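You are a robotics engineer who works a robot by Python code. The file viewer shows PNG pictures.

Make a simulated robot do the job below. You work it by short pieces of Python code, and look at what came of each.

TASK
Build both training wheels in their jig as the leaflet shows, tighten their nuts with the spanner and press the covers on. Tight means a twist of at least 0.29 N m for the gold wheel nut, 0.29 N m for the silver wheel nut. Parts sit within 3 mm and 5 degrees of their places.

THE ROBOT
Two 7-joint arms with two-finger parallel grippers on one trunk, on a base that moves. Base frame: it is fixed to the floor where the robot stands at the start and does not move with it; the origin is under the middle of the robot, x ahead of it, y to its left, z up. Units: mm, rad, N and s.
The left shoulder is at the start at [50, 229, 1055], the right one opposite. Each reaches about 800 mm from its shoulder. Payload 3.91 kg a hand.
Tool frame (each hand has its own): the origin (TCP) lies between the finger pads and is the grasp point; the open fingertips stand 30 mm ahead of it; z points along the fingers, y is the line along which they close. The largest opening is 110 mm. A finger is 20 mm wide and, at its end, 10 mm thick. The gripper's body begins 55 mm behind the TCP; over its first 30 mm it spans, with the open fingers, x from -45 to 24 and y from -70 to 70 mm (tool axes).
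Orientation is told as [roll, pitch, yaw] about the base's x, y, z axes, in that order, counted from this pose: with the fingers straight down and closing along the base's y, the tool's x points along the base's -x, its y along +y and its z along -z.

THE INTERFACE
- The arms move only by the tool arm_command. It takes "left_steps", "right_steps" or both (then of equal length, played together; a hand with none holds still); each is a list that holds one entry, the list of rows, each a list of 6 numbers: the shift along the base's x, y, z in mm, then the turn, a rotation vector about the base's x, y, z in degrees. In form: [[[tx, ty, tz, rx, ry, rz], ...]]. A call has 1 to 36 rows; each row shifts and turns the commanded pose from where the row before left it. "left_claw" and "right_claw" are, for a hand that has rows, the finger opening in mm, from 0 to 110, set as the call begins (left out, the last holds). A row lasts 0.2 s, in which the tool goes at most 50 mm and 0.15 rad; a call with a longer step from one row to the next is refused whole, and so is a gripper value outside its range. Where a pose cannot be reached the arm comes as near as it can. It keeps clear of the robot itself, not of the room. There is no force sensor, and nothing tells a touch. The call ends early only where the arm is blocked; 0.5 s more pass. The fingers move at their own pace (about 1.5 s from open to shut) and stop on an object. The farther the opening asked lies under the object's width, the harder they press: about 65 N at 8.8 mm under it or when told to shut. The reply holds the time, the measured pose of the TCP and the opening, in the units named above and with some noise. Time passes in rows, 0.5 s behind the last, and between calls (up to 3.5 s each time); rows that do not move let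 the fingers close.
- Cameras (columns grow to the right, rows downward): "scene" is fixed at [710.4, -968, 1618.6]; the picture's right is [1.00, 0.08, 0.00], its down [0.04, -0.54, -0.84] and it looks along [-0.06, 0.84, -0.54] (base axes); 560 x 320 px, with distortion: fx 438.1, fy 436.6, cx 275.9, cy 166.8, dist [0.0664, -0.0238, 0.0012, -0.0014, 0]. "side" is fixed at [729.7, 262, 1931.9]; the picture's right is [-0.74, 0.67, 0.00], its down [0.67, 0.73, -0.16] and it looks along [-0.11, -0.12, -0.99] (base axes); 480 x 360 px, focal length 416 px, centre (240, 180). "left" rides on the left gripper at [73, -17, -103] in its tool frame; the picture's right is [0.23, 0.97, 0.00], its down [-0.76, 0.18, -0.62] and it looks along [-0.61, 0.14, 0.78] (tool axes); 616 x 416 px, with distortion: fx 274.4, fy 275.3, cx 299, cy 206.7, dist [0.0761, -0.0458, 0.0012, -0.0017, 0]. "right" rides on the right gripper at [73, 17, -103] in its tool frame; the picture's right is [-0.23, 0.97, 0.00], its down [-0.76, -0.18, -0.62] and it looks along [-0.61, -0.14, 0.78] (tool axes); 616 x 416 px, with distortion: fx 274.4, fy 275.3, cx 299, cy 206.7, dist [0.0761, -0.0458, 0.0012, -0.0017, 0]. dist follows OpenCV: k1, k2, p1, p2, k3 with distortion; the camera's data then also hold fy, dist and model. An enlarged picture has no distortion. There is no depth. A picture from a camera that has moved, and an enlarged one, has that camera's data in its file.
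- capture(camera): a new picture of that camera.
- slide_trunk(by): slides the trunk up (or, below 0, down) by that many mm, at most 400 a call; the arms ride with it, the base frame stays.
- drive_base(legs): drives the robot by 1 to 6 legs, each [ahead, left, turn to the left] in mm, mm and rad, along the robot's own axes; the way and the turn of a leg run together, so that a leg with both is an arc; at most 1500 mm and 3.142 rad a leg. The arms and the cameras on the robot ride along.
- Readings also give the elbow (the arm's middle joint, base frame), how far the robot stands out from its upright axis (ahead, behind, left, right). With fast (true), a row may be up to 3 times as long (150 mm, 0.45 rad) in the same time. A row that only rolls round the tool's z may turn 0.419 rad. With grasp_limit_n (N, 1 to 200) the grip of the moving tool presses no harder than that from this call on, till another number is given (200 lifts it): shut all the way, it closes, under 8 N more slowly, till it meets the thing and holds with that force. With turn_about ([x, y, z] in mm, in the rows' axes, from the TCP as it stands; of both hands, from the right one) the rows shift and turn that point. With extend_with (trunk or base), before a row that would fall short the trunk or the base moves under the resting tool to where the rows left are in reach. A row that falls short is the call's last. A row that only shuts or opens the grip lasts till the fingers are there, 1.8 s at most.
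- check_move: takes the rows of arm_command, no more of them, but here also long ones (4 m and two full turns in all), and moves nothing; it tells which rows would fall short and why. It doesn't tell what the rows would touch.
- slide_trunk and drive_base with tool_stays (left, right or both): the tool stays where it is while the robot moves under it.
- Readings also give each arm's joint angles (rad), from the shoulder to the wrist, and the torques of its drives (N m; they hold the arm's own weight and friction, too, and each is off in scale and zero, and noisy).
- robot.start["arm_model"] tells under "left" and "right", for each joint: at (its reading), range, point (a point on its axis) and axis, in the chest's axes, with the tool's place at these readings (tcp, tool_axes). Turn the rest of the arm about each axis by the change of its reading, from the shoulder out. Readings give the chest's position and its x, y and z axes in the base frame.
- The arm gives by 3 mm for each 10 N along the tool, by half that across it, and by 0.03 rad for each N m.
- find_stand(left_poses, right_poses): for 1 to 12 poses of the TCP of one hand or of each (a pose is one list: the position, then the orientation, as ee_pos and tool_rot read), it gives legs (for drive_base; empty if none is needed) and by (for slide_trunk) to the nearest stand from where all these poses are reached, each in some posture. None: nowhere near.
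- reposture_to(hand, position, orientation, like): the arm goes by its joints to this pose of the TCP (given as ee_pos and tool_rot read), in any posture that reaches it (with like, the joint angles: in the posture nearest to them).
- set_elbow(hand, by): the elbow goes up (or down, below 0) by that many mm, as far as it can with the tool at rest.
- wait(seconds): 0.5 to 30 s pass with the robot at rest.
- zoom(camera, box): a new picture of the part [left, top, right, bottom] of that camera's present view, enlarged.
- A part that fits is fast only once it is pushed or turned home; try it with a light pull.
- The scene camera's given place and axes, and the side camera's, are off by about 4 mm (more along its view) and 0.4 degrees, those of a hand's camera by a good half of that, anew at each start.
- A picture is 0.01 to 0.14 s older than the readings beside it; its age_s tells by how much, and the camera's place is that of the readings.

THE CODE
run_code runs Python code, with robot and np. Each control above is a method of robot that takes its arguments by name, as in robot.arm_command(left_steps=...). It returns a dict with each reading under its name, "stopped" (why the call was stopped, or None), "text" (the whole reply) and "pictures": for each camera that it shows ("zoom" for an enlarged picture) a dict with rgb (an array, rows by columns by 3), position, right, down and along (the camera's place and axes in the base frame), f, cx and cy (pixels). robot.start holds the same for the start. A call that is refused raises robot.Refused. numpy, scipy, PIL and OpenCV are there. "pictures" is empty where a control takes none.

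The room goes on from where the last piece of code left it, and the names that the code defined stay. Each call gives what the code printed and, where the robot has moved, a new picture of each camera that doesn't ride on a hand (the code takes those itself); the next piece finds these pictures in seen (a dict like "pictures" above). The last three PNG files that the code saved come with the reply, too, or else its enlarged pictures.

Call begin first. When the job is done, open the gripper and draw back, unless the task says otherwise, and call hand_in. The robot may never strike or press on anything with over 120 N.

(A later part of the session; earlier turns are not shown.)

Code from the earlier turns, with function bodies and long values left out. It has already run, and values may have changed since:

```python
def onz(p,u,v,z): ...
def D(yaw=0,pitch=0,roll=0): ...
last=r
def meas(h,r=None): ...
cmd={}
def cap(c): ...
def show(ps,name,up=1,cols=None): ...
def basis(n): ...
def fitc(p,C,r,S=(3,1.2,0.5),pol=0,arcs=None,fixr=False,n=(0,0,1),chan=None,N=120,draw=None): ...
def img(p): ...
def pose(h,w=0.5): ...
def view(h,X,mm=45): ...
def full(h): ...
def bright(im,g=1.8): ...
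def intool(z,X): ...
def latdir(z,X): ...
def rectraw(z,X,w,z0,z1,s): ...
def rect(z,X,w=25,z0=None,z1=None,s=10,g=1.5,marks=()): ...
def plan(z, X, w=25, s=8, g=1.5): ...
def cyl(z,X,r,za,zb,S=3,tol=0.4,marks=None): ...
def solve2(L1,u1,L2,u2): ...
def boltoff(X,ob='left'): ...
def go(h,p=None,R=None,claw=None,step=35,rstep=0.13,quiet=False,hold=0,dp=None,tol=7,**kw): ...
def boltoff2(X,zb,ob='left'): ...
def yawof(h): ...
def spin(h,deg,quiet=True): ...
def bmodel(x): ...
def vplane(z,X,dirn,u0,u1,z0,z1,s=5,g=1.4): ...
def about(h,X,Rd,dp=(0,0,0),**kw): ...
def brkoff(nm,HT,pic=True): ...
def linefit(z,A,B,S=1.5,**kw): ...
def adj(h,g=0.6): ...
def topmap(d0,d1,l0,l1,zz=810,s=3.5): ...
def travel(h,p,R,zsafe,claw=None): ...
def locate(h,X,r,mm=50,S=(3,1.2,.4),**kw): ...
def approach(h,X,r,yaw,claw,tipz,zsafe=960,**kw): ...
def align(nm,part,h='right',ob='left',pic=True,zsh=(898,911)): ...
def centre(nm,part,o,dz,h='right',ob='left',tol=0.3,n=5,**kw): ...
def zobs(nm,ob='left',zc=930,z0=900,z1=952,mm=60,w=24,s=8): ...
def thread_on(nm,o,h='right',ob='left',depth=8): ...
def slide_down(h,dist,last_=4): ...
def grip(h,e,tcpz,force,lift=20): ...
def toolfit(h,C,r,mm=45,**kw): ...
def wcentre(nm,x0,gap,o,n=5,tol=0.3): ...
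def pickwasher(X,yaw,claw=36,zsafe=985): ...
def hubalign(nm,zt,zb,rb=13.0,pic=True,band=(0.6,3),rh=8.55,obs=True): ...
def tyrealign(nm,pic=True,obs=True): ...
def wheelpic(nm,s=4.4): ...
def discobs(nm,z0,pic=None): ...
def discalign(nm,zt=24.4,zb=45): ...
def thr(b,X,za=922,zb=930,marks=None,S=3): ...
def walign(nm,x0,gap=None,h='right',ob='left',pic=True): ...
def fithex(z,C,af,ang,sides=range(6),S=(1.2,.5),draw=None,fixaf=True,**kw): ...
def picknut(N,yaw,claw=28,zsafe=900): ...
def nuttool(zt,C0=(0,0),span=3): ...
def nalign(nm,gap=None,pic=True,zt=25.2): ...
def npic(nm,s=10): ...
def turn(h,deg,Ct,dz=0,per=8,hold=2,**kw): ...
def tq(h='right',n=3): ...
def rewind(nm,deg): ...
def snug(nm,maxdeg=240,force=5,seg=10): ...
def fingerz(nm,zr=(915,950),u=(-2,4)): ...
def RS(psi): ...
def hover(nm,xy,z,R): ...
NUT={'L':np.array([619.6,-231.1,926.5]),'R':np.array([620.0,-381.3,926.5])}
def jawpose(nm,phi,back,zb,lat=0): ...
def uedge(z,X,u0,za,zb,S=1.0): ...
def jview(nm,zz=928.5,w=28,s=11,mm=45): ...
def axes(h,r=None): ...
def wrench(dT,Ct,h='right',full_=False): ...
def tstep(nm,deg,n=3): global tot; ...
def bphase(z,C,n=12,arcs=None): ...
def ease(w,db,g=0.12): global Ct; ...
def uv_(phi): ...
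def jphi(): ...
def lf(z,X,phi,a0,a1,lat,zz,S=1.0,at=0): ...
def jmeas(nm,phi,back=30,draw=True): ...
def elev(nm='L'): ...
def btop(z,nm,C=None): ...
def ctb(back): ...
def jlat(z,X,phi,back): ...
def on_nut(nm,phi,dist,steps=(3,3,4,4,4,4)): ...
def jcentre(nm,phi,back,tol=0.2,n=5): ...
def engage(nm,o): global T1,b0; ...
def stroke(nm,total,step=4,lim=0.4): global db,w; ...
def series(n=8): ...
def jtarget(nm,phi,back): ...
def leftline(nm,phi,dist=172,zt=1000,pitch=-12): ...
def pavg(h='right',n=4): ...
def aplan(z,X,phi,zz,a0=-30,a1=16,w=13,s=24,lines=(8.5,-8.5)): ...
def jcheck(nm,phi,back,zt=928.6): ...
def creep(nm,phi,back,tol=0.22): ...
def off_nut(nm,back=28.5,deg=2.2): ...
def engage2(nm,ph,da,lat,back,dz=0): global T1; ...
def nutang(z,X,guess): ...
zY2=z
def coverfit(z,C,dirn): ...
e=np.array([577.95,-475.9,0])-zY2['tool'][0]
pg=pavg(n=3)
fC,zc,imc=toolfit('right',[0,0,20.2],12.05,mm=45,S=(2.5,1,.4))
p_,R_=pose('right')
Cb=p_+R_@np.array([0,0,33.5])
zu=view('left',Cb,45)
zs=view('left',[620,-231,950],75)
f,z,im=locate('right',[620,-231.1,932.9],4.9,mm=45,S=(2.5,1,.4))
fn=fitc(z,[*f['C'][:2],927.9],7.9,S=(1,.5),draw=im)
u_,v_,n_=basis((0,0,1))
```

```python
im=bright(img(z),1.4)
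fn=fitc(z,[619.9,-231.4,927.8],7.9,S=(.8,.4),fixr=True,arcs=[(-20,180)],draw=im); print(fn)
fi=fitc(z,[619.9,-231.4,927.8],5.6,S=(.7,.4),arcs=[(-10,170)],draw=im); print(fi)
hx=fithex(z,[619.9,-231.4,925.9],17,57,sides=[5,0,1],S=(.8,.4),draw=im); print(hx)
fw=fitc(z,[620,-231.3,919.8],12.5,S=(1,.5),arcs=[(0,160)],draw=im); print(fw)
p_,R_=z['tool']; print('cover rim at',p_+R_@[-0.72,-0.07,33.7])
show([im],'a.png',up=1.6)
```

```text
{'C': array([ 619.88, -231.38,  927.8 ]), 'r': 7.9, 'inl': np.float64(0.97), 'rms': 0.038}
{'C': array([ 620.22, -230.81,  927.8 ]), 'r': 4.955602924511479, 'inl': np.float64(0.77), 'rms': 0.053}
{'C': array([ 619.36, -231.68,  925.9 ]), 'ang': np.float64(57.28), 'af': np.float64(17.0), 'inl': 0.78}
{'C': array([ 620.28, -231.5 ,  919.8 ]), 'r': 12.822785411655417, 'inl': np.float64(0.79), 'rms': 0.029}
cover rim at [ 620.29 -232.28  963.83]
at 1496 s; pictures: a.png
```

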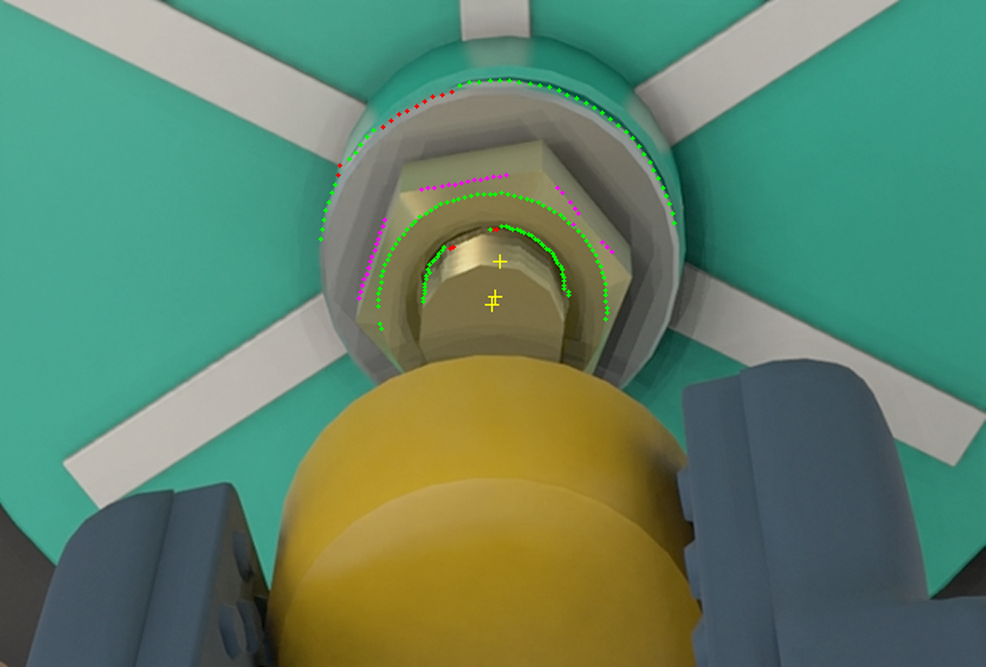

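```python
fw0=fw; nw=np.array([619.88,-231.38,0])-fw['C']*[1,1,0]
go('right',dp=[-0.4,1.1,-22],step=8,hold=1,quiet=True)
go('right',dp=[0,0,-10.5],step=4,hold=2)
def covcheck(nm,CR,fw0,nw,zw=919.8):
    X=np.array([*NUT[nm][:2],925.]); z=view('right',X,45); im=bright(img(z),1.4)
    a=yawof('right')+180-13
    fw=fitc(z,fw0['C'],fw0['r'],S=(1.5,.7,.4),arcs=[(a-55,a+55)],draw=im,fixr=True)
    p_,R_=z['tool']; rim=p_+R_@CR; e=(fw['C']+nw-rim)[:2]
    zs=view('left',X+[0,0,5],45); sv=rect(zs,X,22,912,948,s=16,g=1.3)
    print('washer',fw['C'],fw['inl'],'rim',rim,'need',e)
    return e,im,sv,zs
CR=np.array([-0.72,-0.07,33.7])
e,im,sv,zs=covcheck('L',CR,fw0,nw); show([sv,im],'a.png')
```

```text
right t=1498.1 pos [ 619.67 -229.23  964.5 ] ypr [-89.81   0.23   0.23] err [-0.14  1.21 -0.36] rerr [ 0.23 -0.23  0.19] w 24.1 q [1.557, 0.061, -1.518, 1.562, -1.59, 1.618, -0.066] 
washer [ 620.46 -230.97  919.8 ] 0.61 rim [ 619.75 -230.47  930.98] need [ 0.3  -0.38]
at 1498 s; pictures: scene, side, a.png
```

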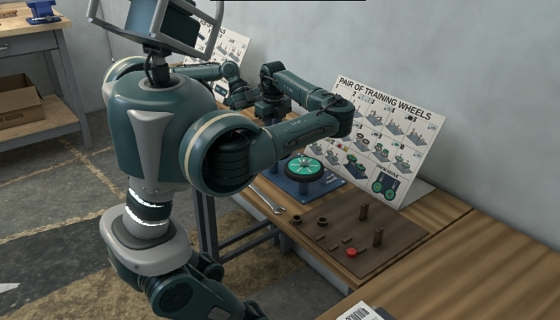

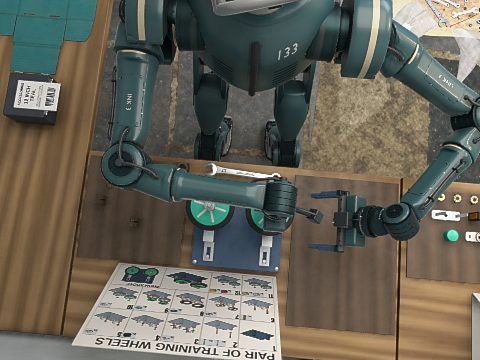

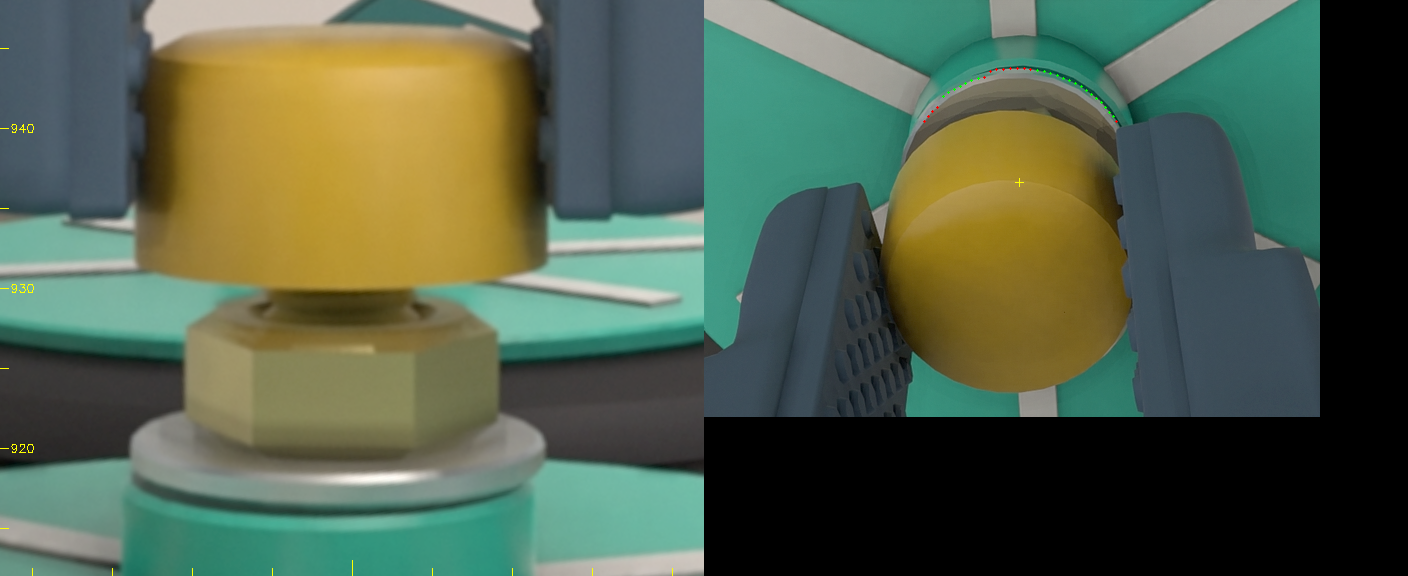

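```python
go('right',dp=[0,-0.25,0],quiet=True)
TC=tq(n=4); ims=[]
def cstep(nm,dz,TC):
    go('right',dp=[0,0,-dz],step=1,hold=1,quiet=True)
    w=wrench(tq(n=3)-TC,np.array([0,0,33.])); X=np.array([*NUT[nm][:2],925.]); zs=view('left',X+[0,0,3],45)
    print('z',round(cmd['right'][0][2],1),meas('right')[0],'F',w,'w',last['right_gripper_width'])
    return w,rect(zs,X,22,912,944,s=12,g=1.3)
for dz in (4,2.5,2.5,1.5):
    w,i=cstep('L',dz,TC); ims.append(i)
    if w[2]<-8 or np.linalg.norm(w[:2])>4: break
show(ims,'a.png')
```

```text
z 960.9 [ 619.45 -230.65  960.5 ] F [ 0.13  0.16 -0.09 -0.  ] w 24.1
z 958.4 [ 619.57 -230.08  958.9 ] F [ 0.04  0.03 -0.32 -0.  ] w 24.1
z 955.9 [ 619.03 -230.81  955.8 ] F [-0.   -0.08 -0.22 -0.03] w 24.1
z 954.4 [ 618.88 -230.54  954.8 ] F [ 0.05 -0.07 -0.33 -0.03] w 24.1
at 1508 s; pictures: scene, side, a.png
```

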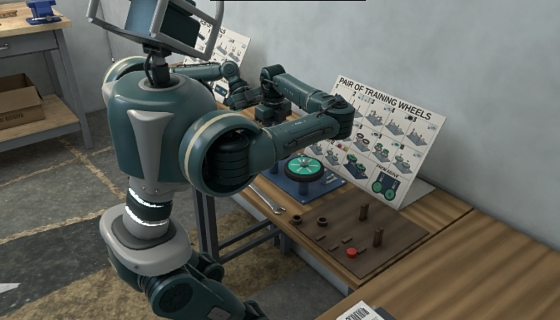

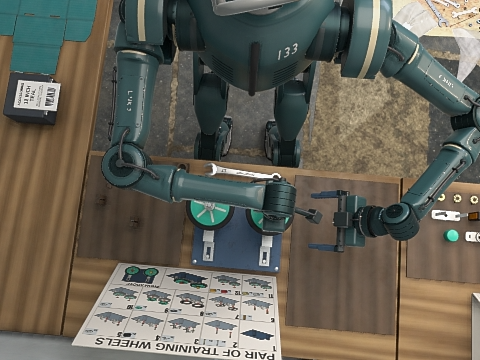

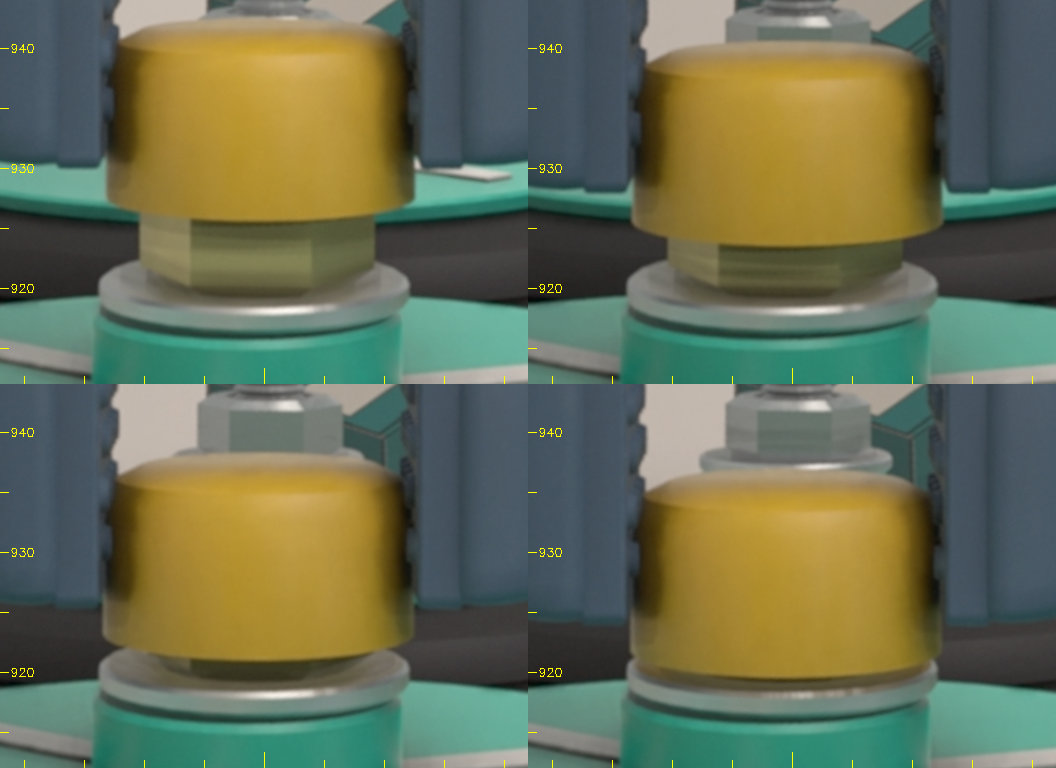

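```python
ims=[]
for dz in (1,1,1,1,1,1):
    w,i=cstep('L',dz,TC); ims.append(i)
    if w[2]<-15 or np.linalg.norm(w[:2])>5: break
show(ims,'a.png',cols=3)
```

```text
z 953.4 [ 618.8  -230.47  954.3 ] F [ 0.07  0.17 -2.42 -0.  ] w 24.1
z 952.4 [ 618.81 -230.61  954.4 ] F [-0.18  0.54 -5.46 -0.01] w 24.1
z 951.4 [ 618.82 -230.75  954.4 ] F [-0.13  0.74 -7.08 -0.  ] w 24.1
z 950.4 [ 618.74 -230.68  954.4 ] F [-0.1   0.85 -8.65 -0.02] w 24.1
z 949.4 [ 618.74 -230.68  954.4 ] F [ -0.02   1.04 -10.68  -0.02] w 24.1
z 948.4 [ 618.74 -230.68  954.3 ] F [  0.     1.28 -12.66  -0.03] w 24.1
at 1517 s; pictures: scene, side, a.png
```

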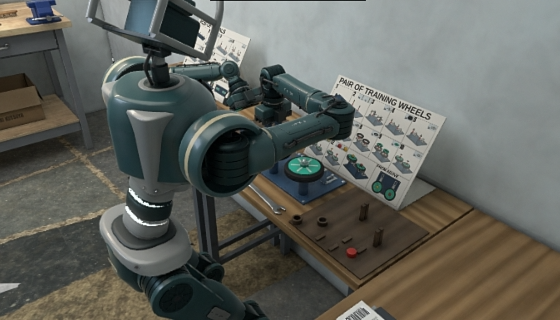

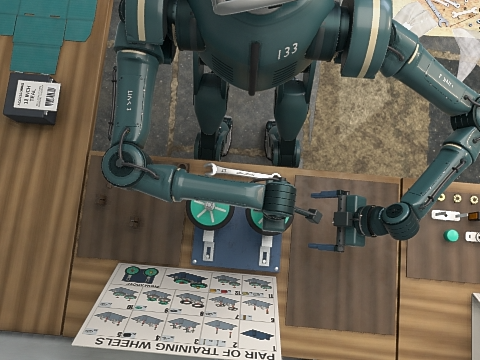

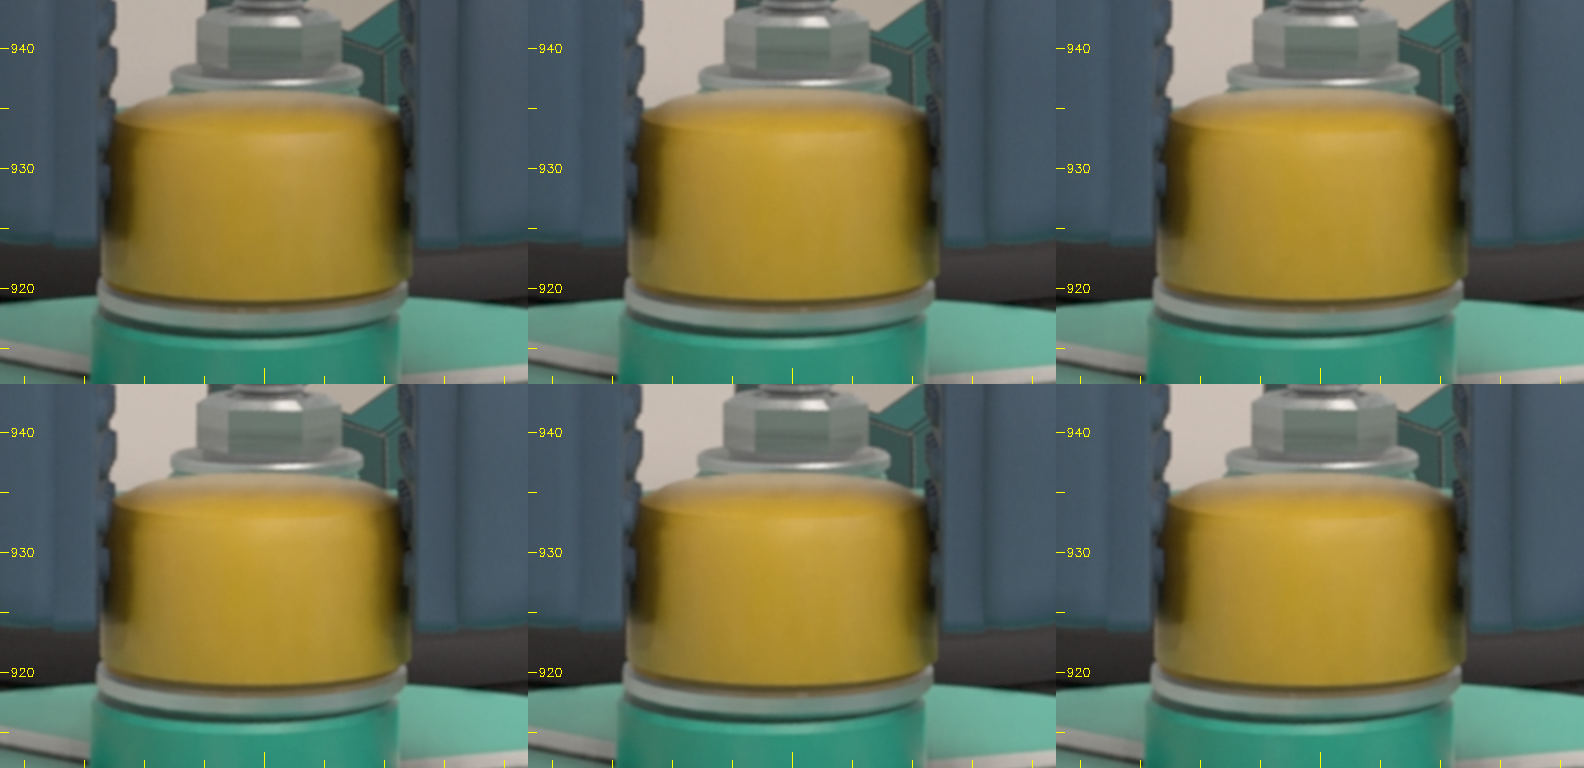

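```python
ims=[]
for dz in (2,2,2):
    w,i=cstep('L',dz,TC); ims.append(i)
    if w[2]<-26 or np.linalg.norm(w[:2])>6: break
zc0=cmd['right'][0][2]
go('right',dp=[0,0,954.0-zc0],step=2,hold=2,quiet=True)
w,i=cstep('L',0.01,TC); ims.append(i)
show(ims,'a.png',cols=2)
```

```text
right t=1517.5 pos [ 618.65 -230.19  954.3 ] ypr [-89.7    0.06   0.4 ] err [-1.16  0.49  7.94] rerr [ 0.06 -0.4   0.3 ] w 24.1 q [1.539, 0.059, -1.534, 1.56, -1.607, 1.604, -0.07] 
time_s: 1517.5
left_ee_pos: [541.9, 349.4, 945.7]
left_tool_rot: [0.01, -0.78, -0.827]
left_gripper_width: 109.2
left_joint angles: [0.867, 1.105, -0.911, 1.906, 1.916, -1.19, -0.976]
left_joint torques: [8.27, 4.54, 5.89, 1.91, 0.58, 0.39, 0.0]
left_elbow: [152.8, 406.6, 1050.1]
right_ee_pos: [611.2, 249.3, 954.3]
right_tool_rot: [0.007, 0.001, -0.822]
right_gripper_width: 24.1
right_joint angles: [1.539, 0.059, -1.534, 1.56, -1.607, 1.604, -0.07]
right_joint torques: [6.78, -0.11, 1.39, -0.37, -0.03, -0.32, 0.0]
right_elbow: [784.4, 5.1, 1134.0]
right joints allow a turn about the tool's z of: [3.142, -2.793]
trunk travel left (down, up): [-365.0, 138.0]
robot x, y, heading: [364.0, -72.7, 0.751]
stands out: [489.0, 295.0, 570.0, 295.0]
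chest position: [364.0, -76.8, 1143.6]
chest axes: [[0.7314, 0.6819, 0.0011], [-0.6819, 0.7314, 0.0004], [-0.0006, -0.0011, 1.0]]
Traceback (most recent call last):
  File "code192", line 4, in <module>
    w,i=cstep('L',dz,TC); ims.append(i)
        ~~~~~^^^^^^^^^^^
  File "code190", line 5, in cstep
    go('right',dp=[0,0,-dz],step=1,hold=1,quiet=True)
    ~~^^^^^^^^^^^^^^^^^^^^^^^^^^^^^^^^^^^^^^^^^^^^^^^
  File "code35", line 16, in go
    print(r['text']); raise Stop(r['stopped'] or 'off aim')
                      ^^^^^^^^^^^^^^^^^^^^^^^^^^^^^^^^^^^^^
Stop: off aim
at 1518 s; pictures: scene, side
```

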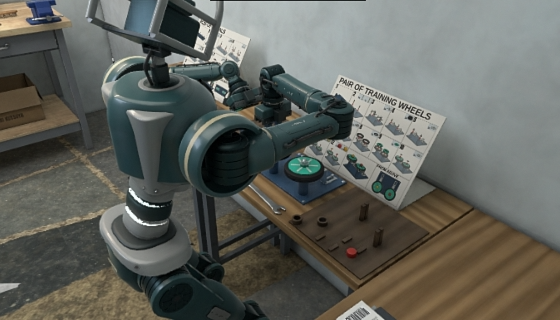

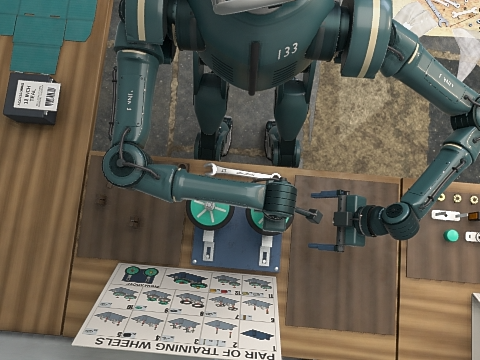

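```python
def cstep(nm,dz,TC):
    go('right',dp=[0,0,-dz],step=1.5,hold=1,quiet=True,tol=18)
    w=wrench(tq(n=3)-TC,np.array([0,0,33.])); X=np.array([*NUT[nm][:2],925.]); zs=view('left',X+[0,0,3],45)
    print('z',round(cmd['right'][0][2],1),meas('right')[0],'F',w,'w',last['right_gripper_width'])
    return w,rect(zs,X,22,912,944,s=12,g=1.3)
ims=[]
for dz in (2,2):
    w,i=cstep('L',dz,TC)
    if w[2]<-26 or np.linalg.norm(w[:2])>6: break
ims.append(i)
w,i=cstep('L',cmd['right'][0][2]-953.5,TC); ims.append(i)
for dz in (-1,-1,-1):
    w,i=cstep('L',dz,TC); ims.append(i)
    if w[2]>6: break
show(ims,'a.png',cols=3)
```

```text
z 944.4 [ 618.93 -230.04  954.2 ] F [  0.3    2.08 -20.54  -0.03] w 24.1
z 942.4 [ 618.92 -229.9   953.7 ] F [  0.36   2.28 -23.84   0.03] w 24.1
z 953.5 [ 619.98 -229.78  954.5 ] F [-1.99 -1.75 -2.85  0.05] w 24.0
z 954.5 [ 620.05 -229.85  954.5 ] F [-2.08 -2.2  -0.15  0.03] w 24.0
z 955.5 [ 620.19 -229.7   954.6 ] F [-0.39 -1.14  2.57  0.02] w 24.0
z 956.5 [ 620.33 -229.84  954.9 ] F [-1.64 -1.98  5.1   0.02] w 24.0
at 1528 s; pictures: scene, side, a.png
```

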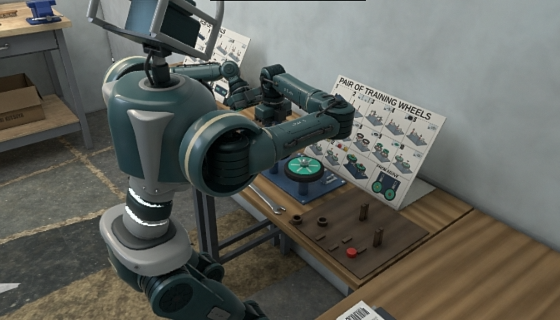

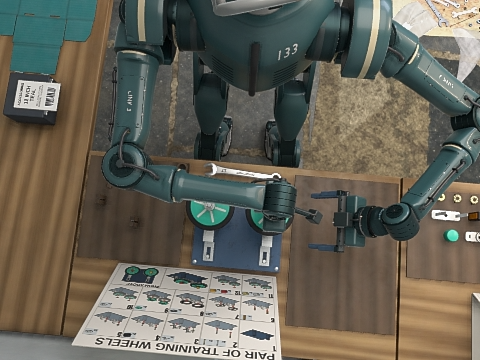

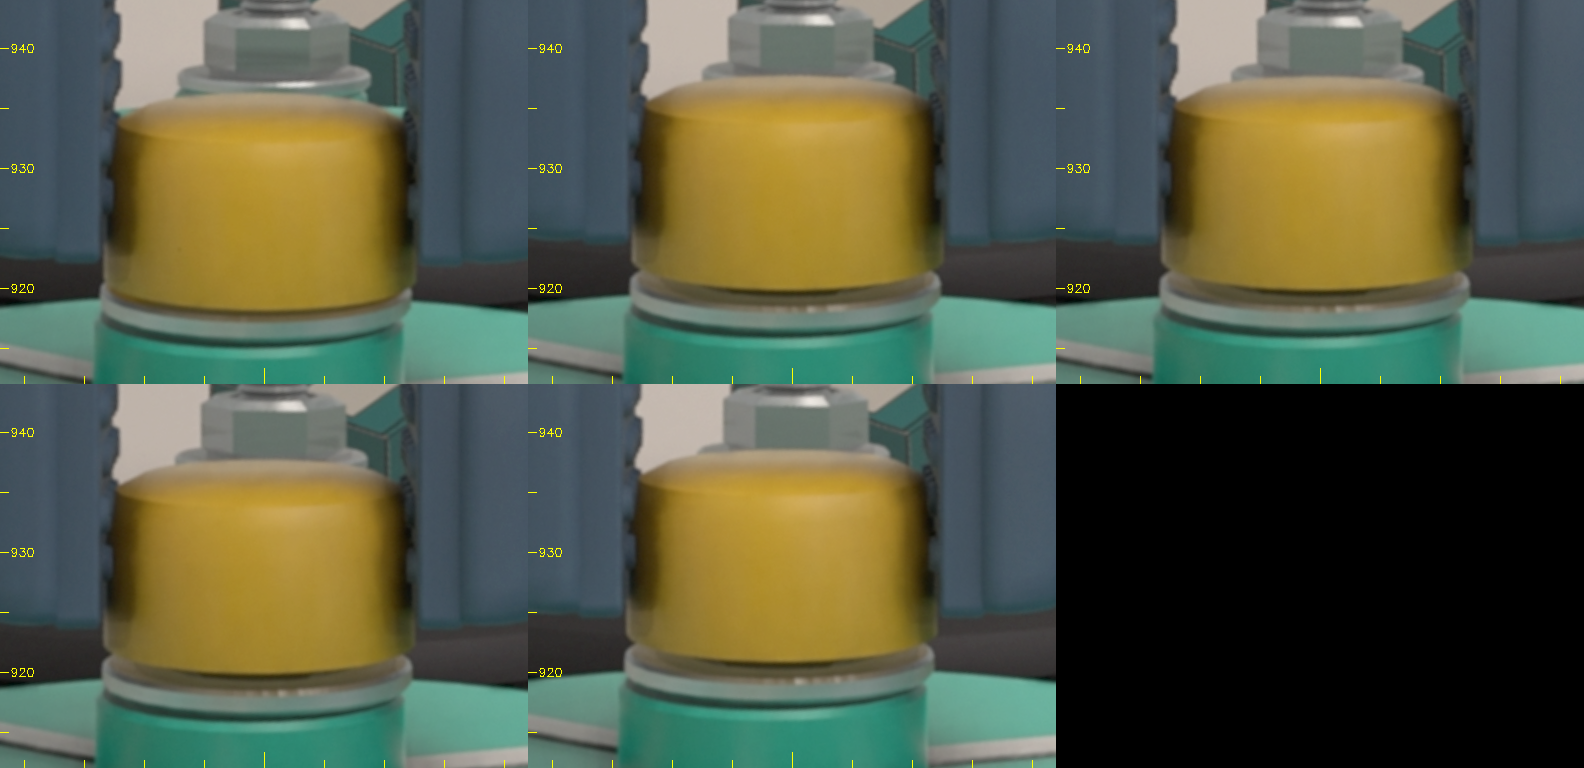

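```python
ims=[]
go('right',dp=[-0.4,0.2,0],quiet=True)
for dz in (3,2,2):
    w,i=cstep('L',dz,TC); ims.append(i)
w,i=cstep('L',-3.5,TC); ims.append(i)
go('right',claw=30,hold=4,quiet=True,tol=18); go('right',claw=44,hold=3,quiet=True)
X=np.array([*NUT['L'][:2],925.]); ims.append(rect(view('left',X+[0,0,3],45),X,22,912,944,s=12,g=1.3))
go('right',dp=[0,0,45],step=8,hold=1)
ims.append(rect(view('left',X+[0,0,3],45),X,22,912,944,s=12,g=1.3))
show(ims,'a.png',cols=3)
```

```text
z 953.5 [ 619.49 -229.87  954.  ] F [-2.01 -1.2  -2.07 -0.02] w 24.0
z 951.5 [ 619.55 -229.8   954.  ] F [-0.82 -0.07 -6.69 -0.  ] w 24.0
z 949.5 [ 619.48 -229.73  954.  ] F [ -0.71   0.44 -10.4   -0.03] w 24.0
z 953.0 [ 619.55 -229.66  954.  ] F [-0.9   0.03 -4.78  0.01] w 24.0
right t=1540.0 pos [ 618.15 -230.14  997.9 ] ypr [-89.7   -0.06   0.34] err [-1.26  0.34 -0.1 ] rerr [-0.06 -0.34  0.3 ] w 44.2 q [1.611, 0.054, -1.473, 1.553, -1.536, 1.672, -0.066]
at 1540 s; pictures: scene, side, a.png
```

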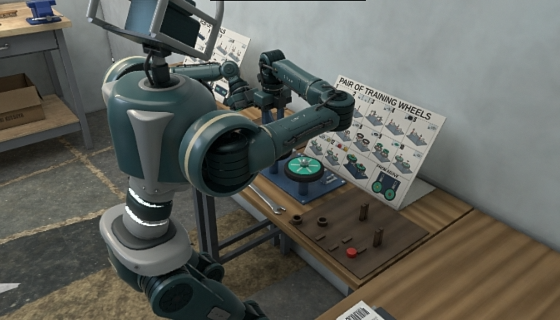

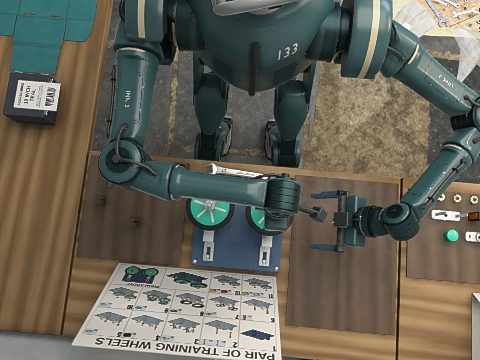

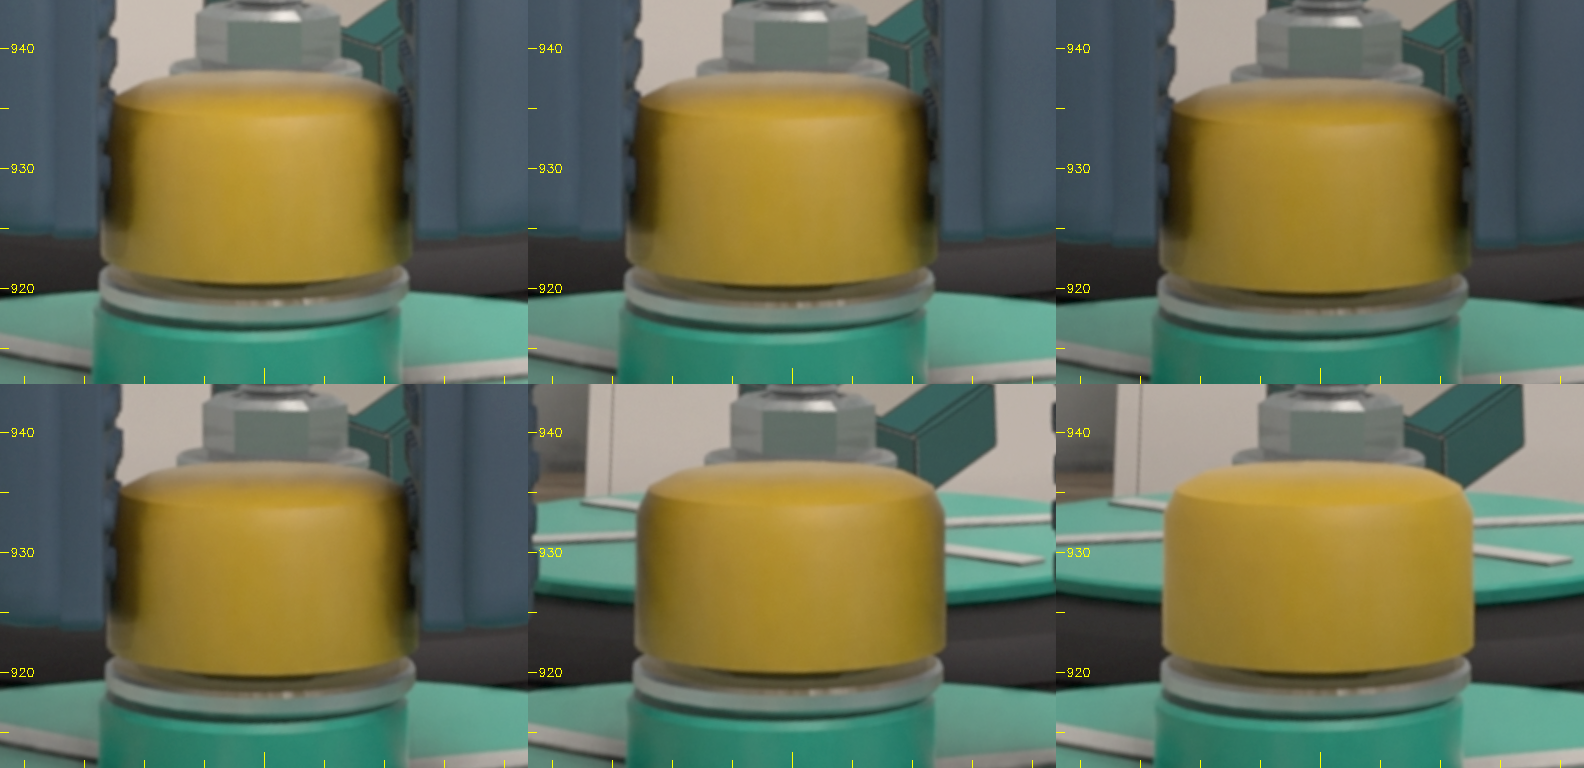

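```python
adj('right',1.0)
go('right',[600,-400,1000],step=25,quiet=True)
go('right',[540,-661,1000],D(-135),step=25,quiet=True)
spin('right',-45); adj('right')
go('right',[540,-661,915],step=15,hold=2); adj('right')
f,z,im=locate('right',[540,-661,819.8],12,mm=60,S=(4,1.5,.4)); print(f); zR1=z; fR1=f
fb,imb=coverfit(z,f['C'],-13)
show([full('right'),im,imb,plan(z,f['C']*[1,1,0]+[0,0,812],40,5)],'a.png')
```

```text
right t=1547.3 pos [ 539.84 -661.32  914.6 ] ypr [-179.48    0.06   -0.06] err [-0.16 -0.32 -0.4 ] rerr [ 0.06 -0.06  0.52] w 44.2 q [1.318, 1.539, -1.456, 2.241, -1.665, 1.466, 0.702] 
{'C': array([ 540.89, -661.82,  819.8 ]), 'r': 12.023790321877616, 'inl': np.float64(0.84), 'rms': 0.053}
bottom {'C': array([ 540.75, -661.78,  806.  ]), 'r': 12.922911234013574, 'inl': np.float64(0.94), 'rms': 0.024}
818 [ 540.25 -661.67]
820 [ 540.96 -661.84]
822 [ 541.67 -662.02]
824 [ 542.38 -662.19]
at 1547 s; pictures: scene, side, a.png
```

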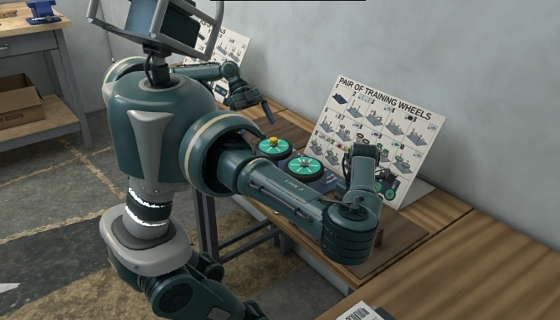

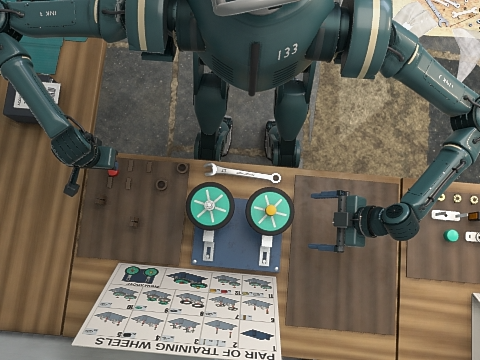

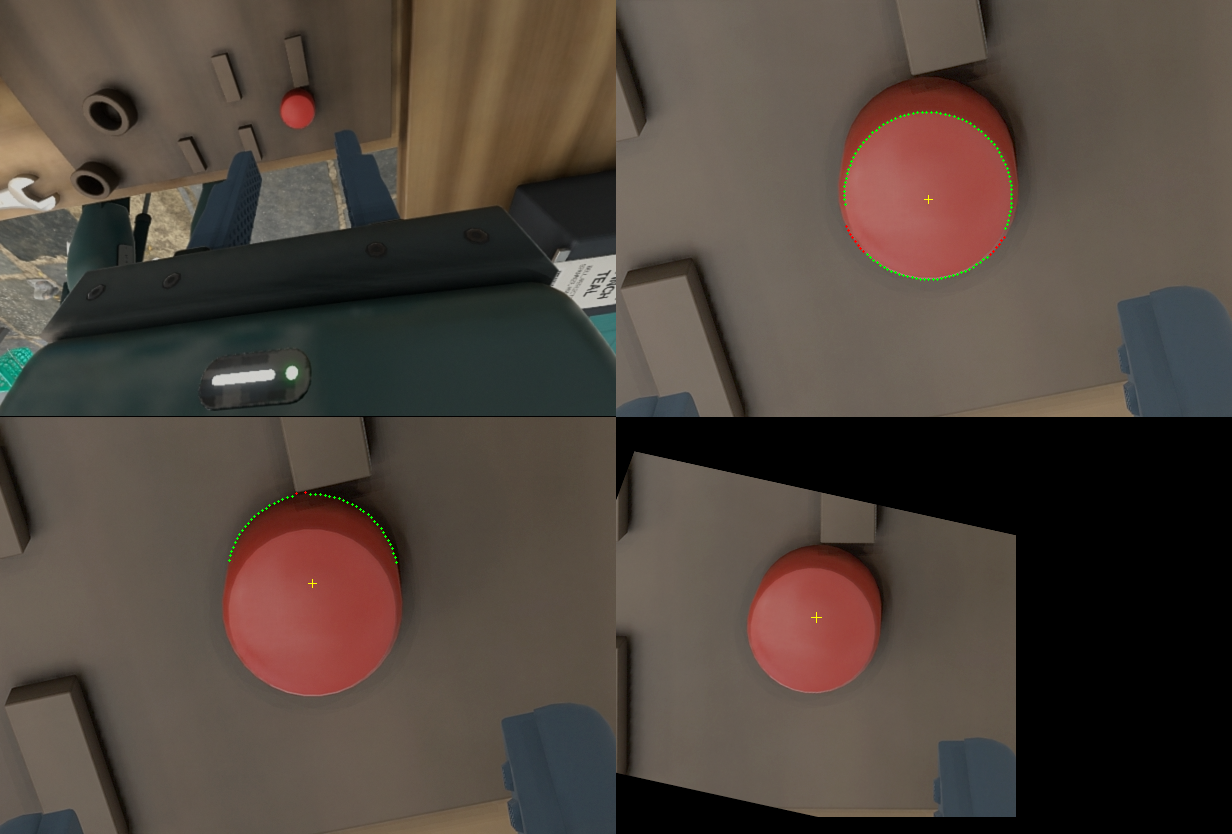

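```python
e=f['C']-z['tool'][0]
go('right',[cmd['right'][0][0]+e[0],cmd['right'][0][1]+e[1],856],claw=38,step=10,hold=2); adj('right')
f,z,im=locate('right',f['C'],12.02,mm=55,S=(2,1,.4)); print(f,intool(z,f['C']))
assert f['inl']>0.5
e=f['C']-z['tool'][0]
go('right',dp=[e[0],e[1],839.8-pose('right')[0][2]],step=5,hold=2); f1=full('right')
go('right',claw=0,hold=3,grasp_limit_n=35)
go('right',dp=[0,0,15],step=5,hold=1,quiet=True)
go('right',[541,-661,1000],step=18,hold=1)
fC,zc,imc=toolfit('right',[0,0,20],12.02,mm=45,S=(2.5,1,.4)); print(fC)
for zb in (33,34):
    fb,_,imb=toolfit('right',[0,0,zb],12.95,mm=45,S=(2,1,.4),arcs=[(-44,56)]); print(zb,fb)
show([im,f1,full('right'),imc],'a.png')
```

```text
right t=1549.0 pos [ 539.36 -661.69  855.9 ] ypr [-179.36   -0.11    0.06] err [-1.57  0.07 -0.1 ] rerr [-0.06  0.11  0.64] w 37.9 q [1.192, 1.491, -1.55, 2.182, -1.806, 1.3, 0.721] 
{'C': array([ 540.39, -662.15,  819.8 ]), 'r': 11.932180810951182, 'inl': np.float64(0.78), 'rms': 0.042} [ 0.76  0.43 36.12]
right t=1550.3 pos [ 540.72 -660.36  840.6 ] ypr [-179.36    0.      0.06] err [0.02 1.81 0.78] rerr [-0.06 -0.    0.64] w 37.9 q [1.161, 1.471, -1.569, 2.159, -1.84, 1.26, 0.726] 
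right t=1552.1 pos [ 540.72 -660.36  840.5 ] ypr [-179.36    0.      0.06] err [0.02 1.81 0.68] rerr [-0.06 -0.    0.64] w 24.1 q [1.161, 1.471, -1.569, 2.159, -1.84, 1.26, 0.726] 
right t=1555.2 pos [ 540.26 -659.53 1000.2 ] ypr [-179.25    0.      0.11] err [-0.74  1.47  0.2 ] rerr [-0.11 -0.    0.75] w 24.1 q [1.412, 1.527, -1.246, 2.231, -1.475, 1.707, 0.703] 
{'C': array([ 0.25,  0.02, 20.  ]), 'r': 11.85662718007553, 'inl': np.float64(0.82), 'rms': 0.044}
33 {'C': array([ 0.2 , -0.01, 33.  ]), 'r': 12.858520529855546, 'inl': np.float64(1.0), 'rms': 0.018}
34 {'C': array([-0.33, -0.14, 34.  ]), 'r': 12.956868149953161, 'inl': np.float64(1.0), 'rms': 0.018}
at 1555 s; pictures: scene, side, a.png
```

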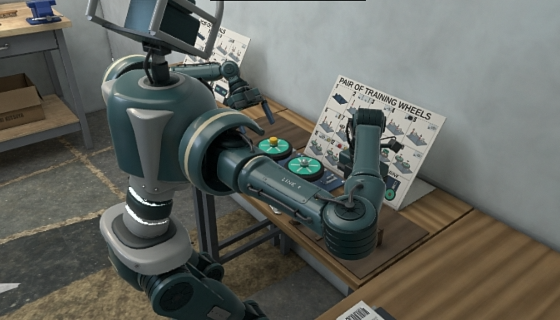

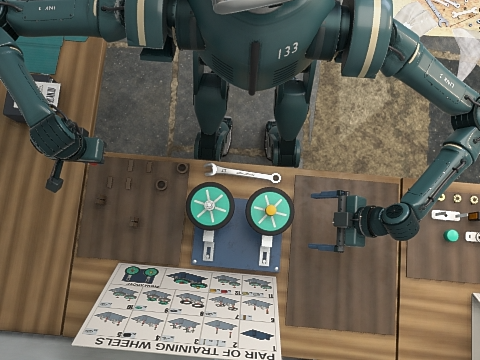

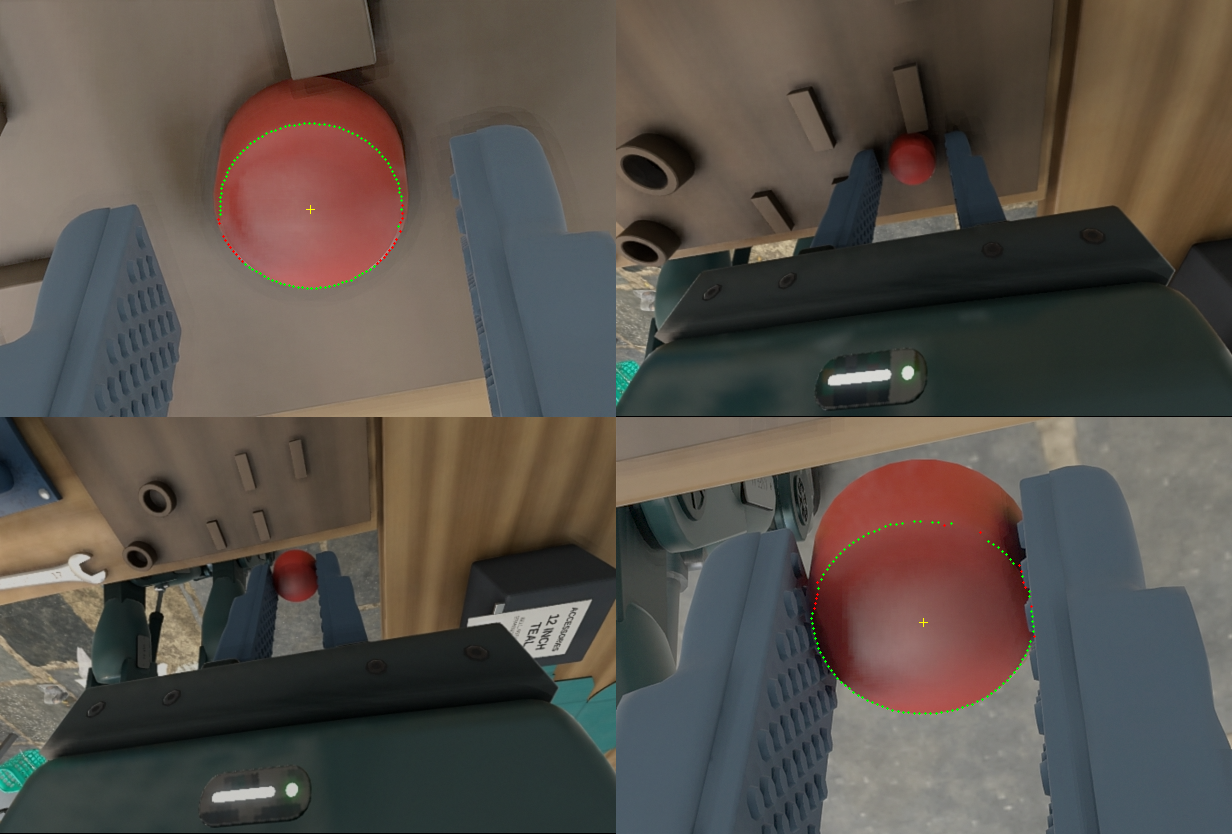

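```python
adj('right',1.0)
go('right',[600,-480,1005],D(-150),step=25,quiet=True)
spin('right',48)
go('right',[620,-381.3,997.5],D(-102),step=15,hold=2); adj('right')
go('left',[660,-100,965],step=20,quiet=True); go('left',[700,-110,945],D(-100,-45),step=20,hold=2,quiet=True)
zs=view('left',[620,-381,945],75)
z=view('right',[620,-381.3,926],45); im=bright(img(z),1.4)
fn=fitc(z,[620.1,-381.4,927.8],7.9,S=(1.5,.8,.4),fixr=True,arcs=[(-30,160)],draw=im); print(fn)
fw=fitc(z,[*fn['C'][:2],919.8],12.8,S=(1,.5),arcs=[(-10,145)],draw=im); print(fw)
CR=np.array([-0.28,-0.13,33.9]); p_,R_=z['tool']; print('cover rim at',p_+R_@CR)
show([rect(zs,[620,-381.3,950],25,912,985,s=10,g=1.3),im],'a.png')
```

```text
right t=1560.2 pos [ 620.64 -382.27  997.9 ] ypr [-101.67    0.06    0.11] err [ 0.64 -0.97  0.4 ] rerr [ 0.03 -0.12  0.33] w 24.1 q [1.539, 0.536, -1.405, 1.918, -1.548, 1.721, 0.023] 
{'C': array([ 619.98, -383.09,  927.8 ]), 'r': 7.9, 'inl': np.float64(0.35), 'rms': 0.068}
{'C': array([ 620.65, -381.28,  919.8 ]), 'r': 11.881824490230269, 'inl': np.float64(0.41), 'rms': 0.065}
cover rim at [ 620.55 -382.34  963.82]
at 1562 s; pictures: scene, side, a.png
```

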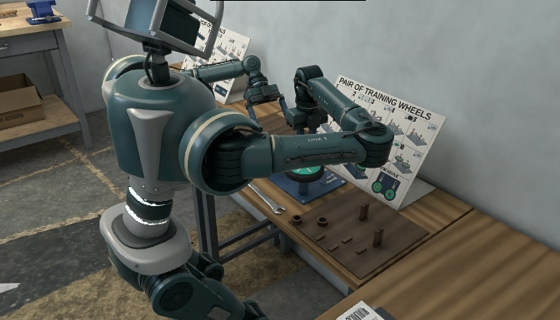

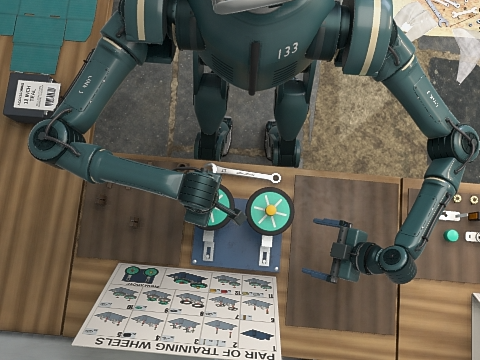

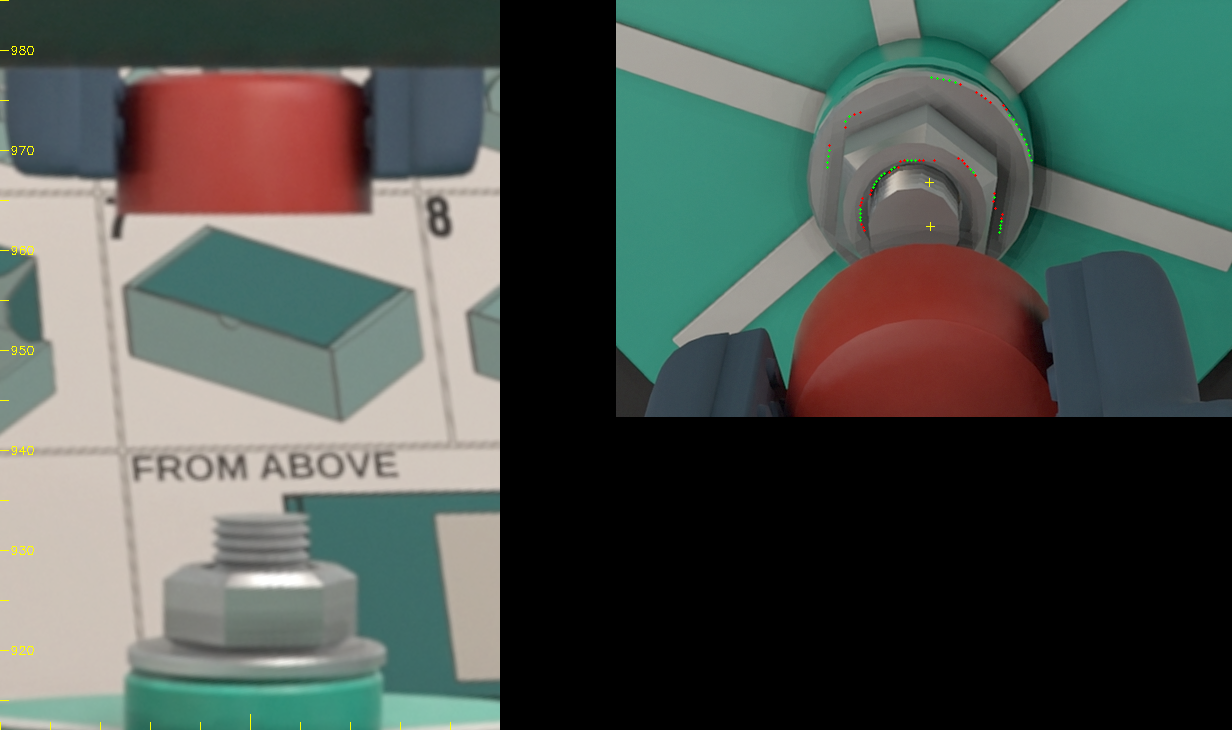

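```python
im=bright(img(z),1.4); g=onz(z,301,213,927.8); print(g)
fn=fitc(z,g,7.9,S=(.8,.4),fixr=True,arcs=[(-20,150)],draw=im); print(fn)
fw0=fitc(z,[*fn['C'][:2],919.8],12.8,S=(.7,.4),arcs=[(-10,145)],draw=im); print(fw0)
CR=np.array([-0.12,-0.09,33.6]); p_,R_=z['tool']; rim=p_+R_@CR; e=fn['C']-rim; print(rim,e)
show([im],'b.png',up=1.5)
assert fn['inl']>0.6 and np.linalg.norm(e[:2])<3
nw=(fn['C']-fw0['C'])*[1,1,0]
go('right',dp=[e[0],e[1]+0.2,-22],step=8,hold=1,quiet=True)
go('right',dp=[0,0,-10.5],step=4,hold=2)
e,im2,sv,zs=covcheck('R',CR,fw0,nw); show([sv,im2],'a.png')
```

```text
[ 619.31 -381.    927.8 ]
{'C': array([ 619.1 , -380.84,  927.8 ]), 'r': 7.9, 'inl': np.float64(1.0), 'rms': 0.041}
{'C': array([ 619.48, -381.17,  919.8 ]), 'r': 13.049117518132798, 'inl': np.float64(0.69), 'rms': 0.043}
[ 620.62 -382.19  964.12] [ -1.52   1.35 -36.32]
right t=1564.4 pos [ 619.41 -379.91  961.7 ] ypr [-101.67    0.06    0.11] err [ 0.55  0.42 -3.54] rerr [ 0.03 -0.12  0.33] w 24.1 q [1.482, 0.538, -1.447, 1.927, -1.618, 1.67, 0.023] 
washer [ 619.25 -379.97  919.8 ] 0.75 rim [ 619.37 -379.99  928.1 ] need [-0.49  0.35]
at 1564 s; pictures: scene, side, b.png, a.png
```

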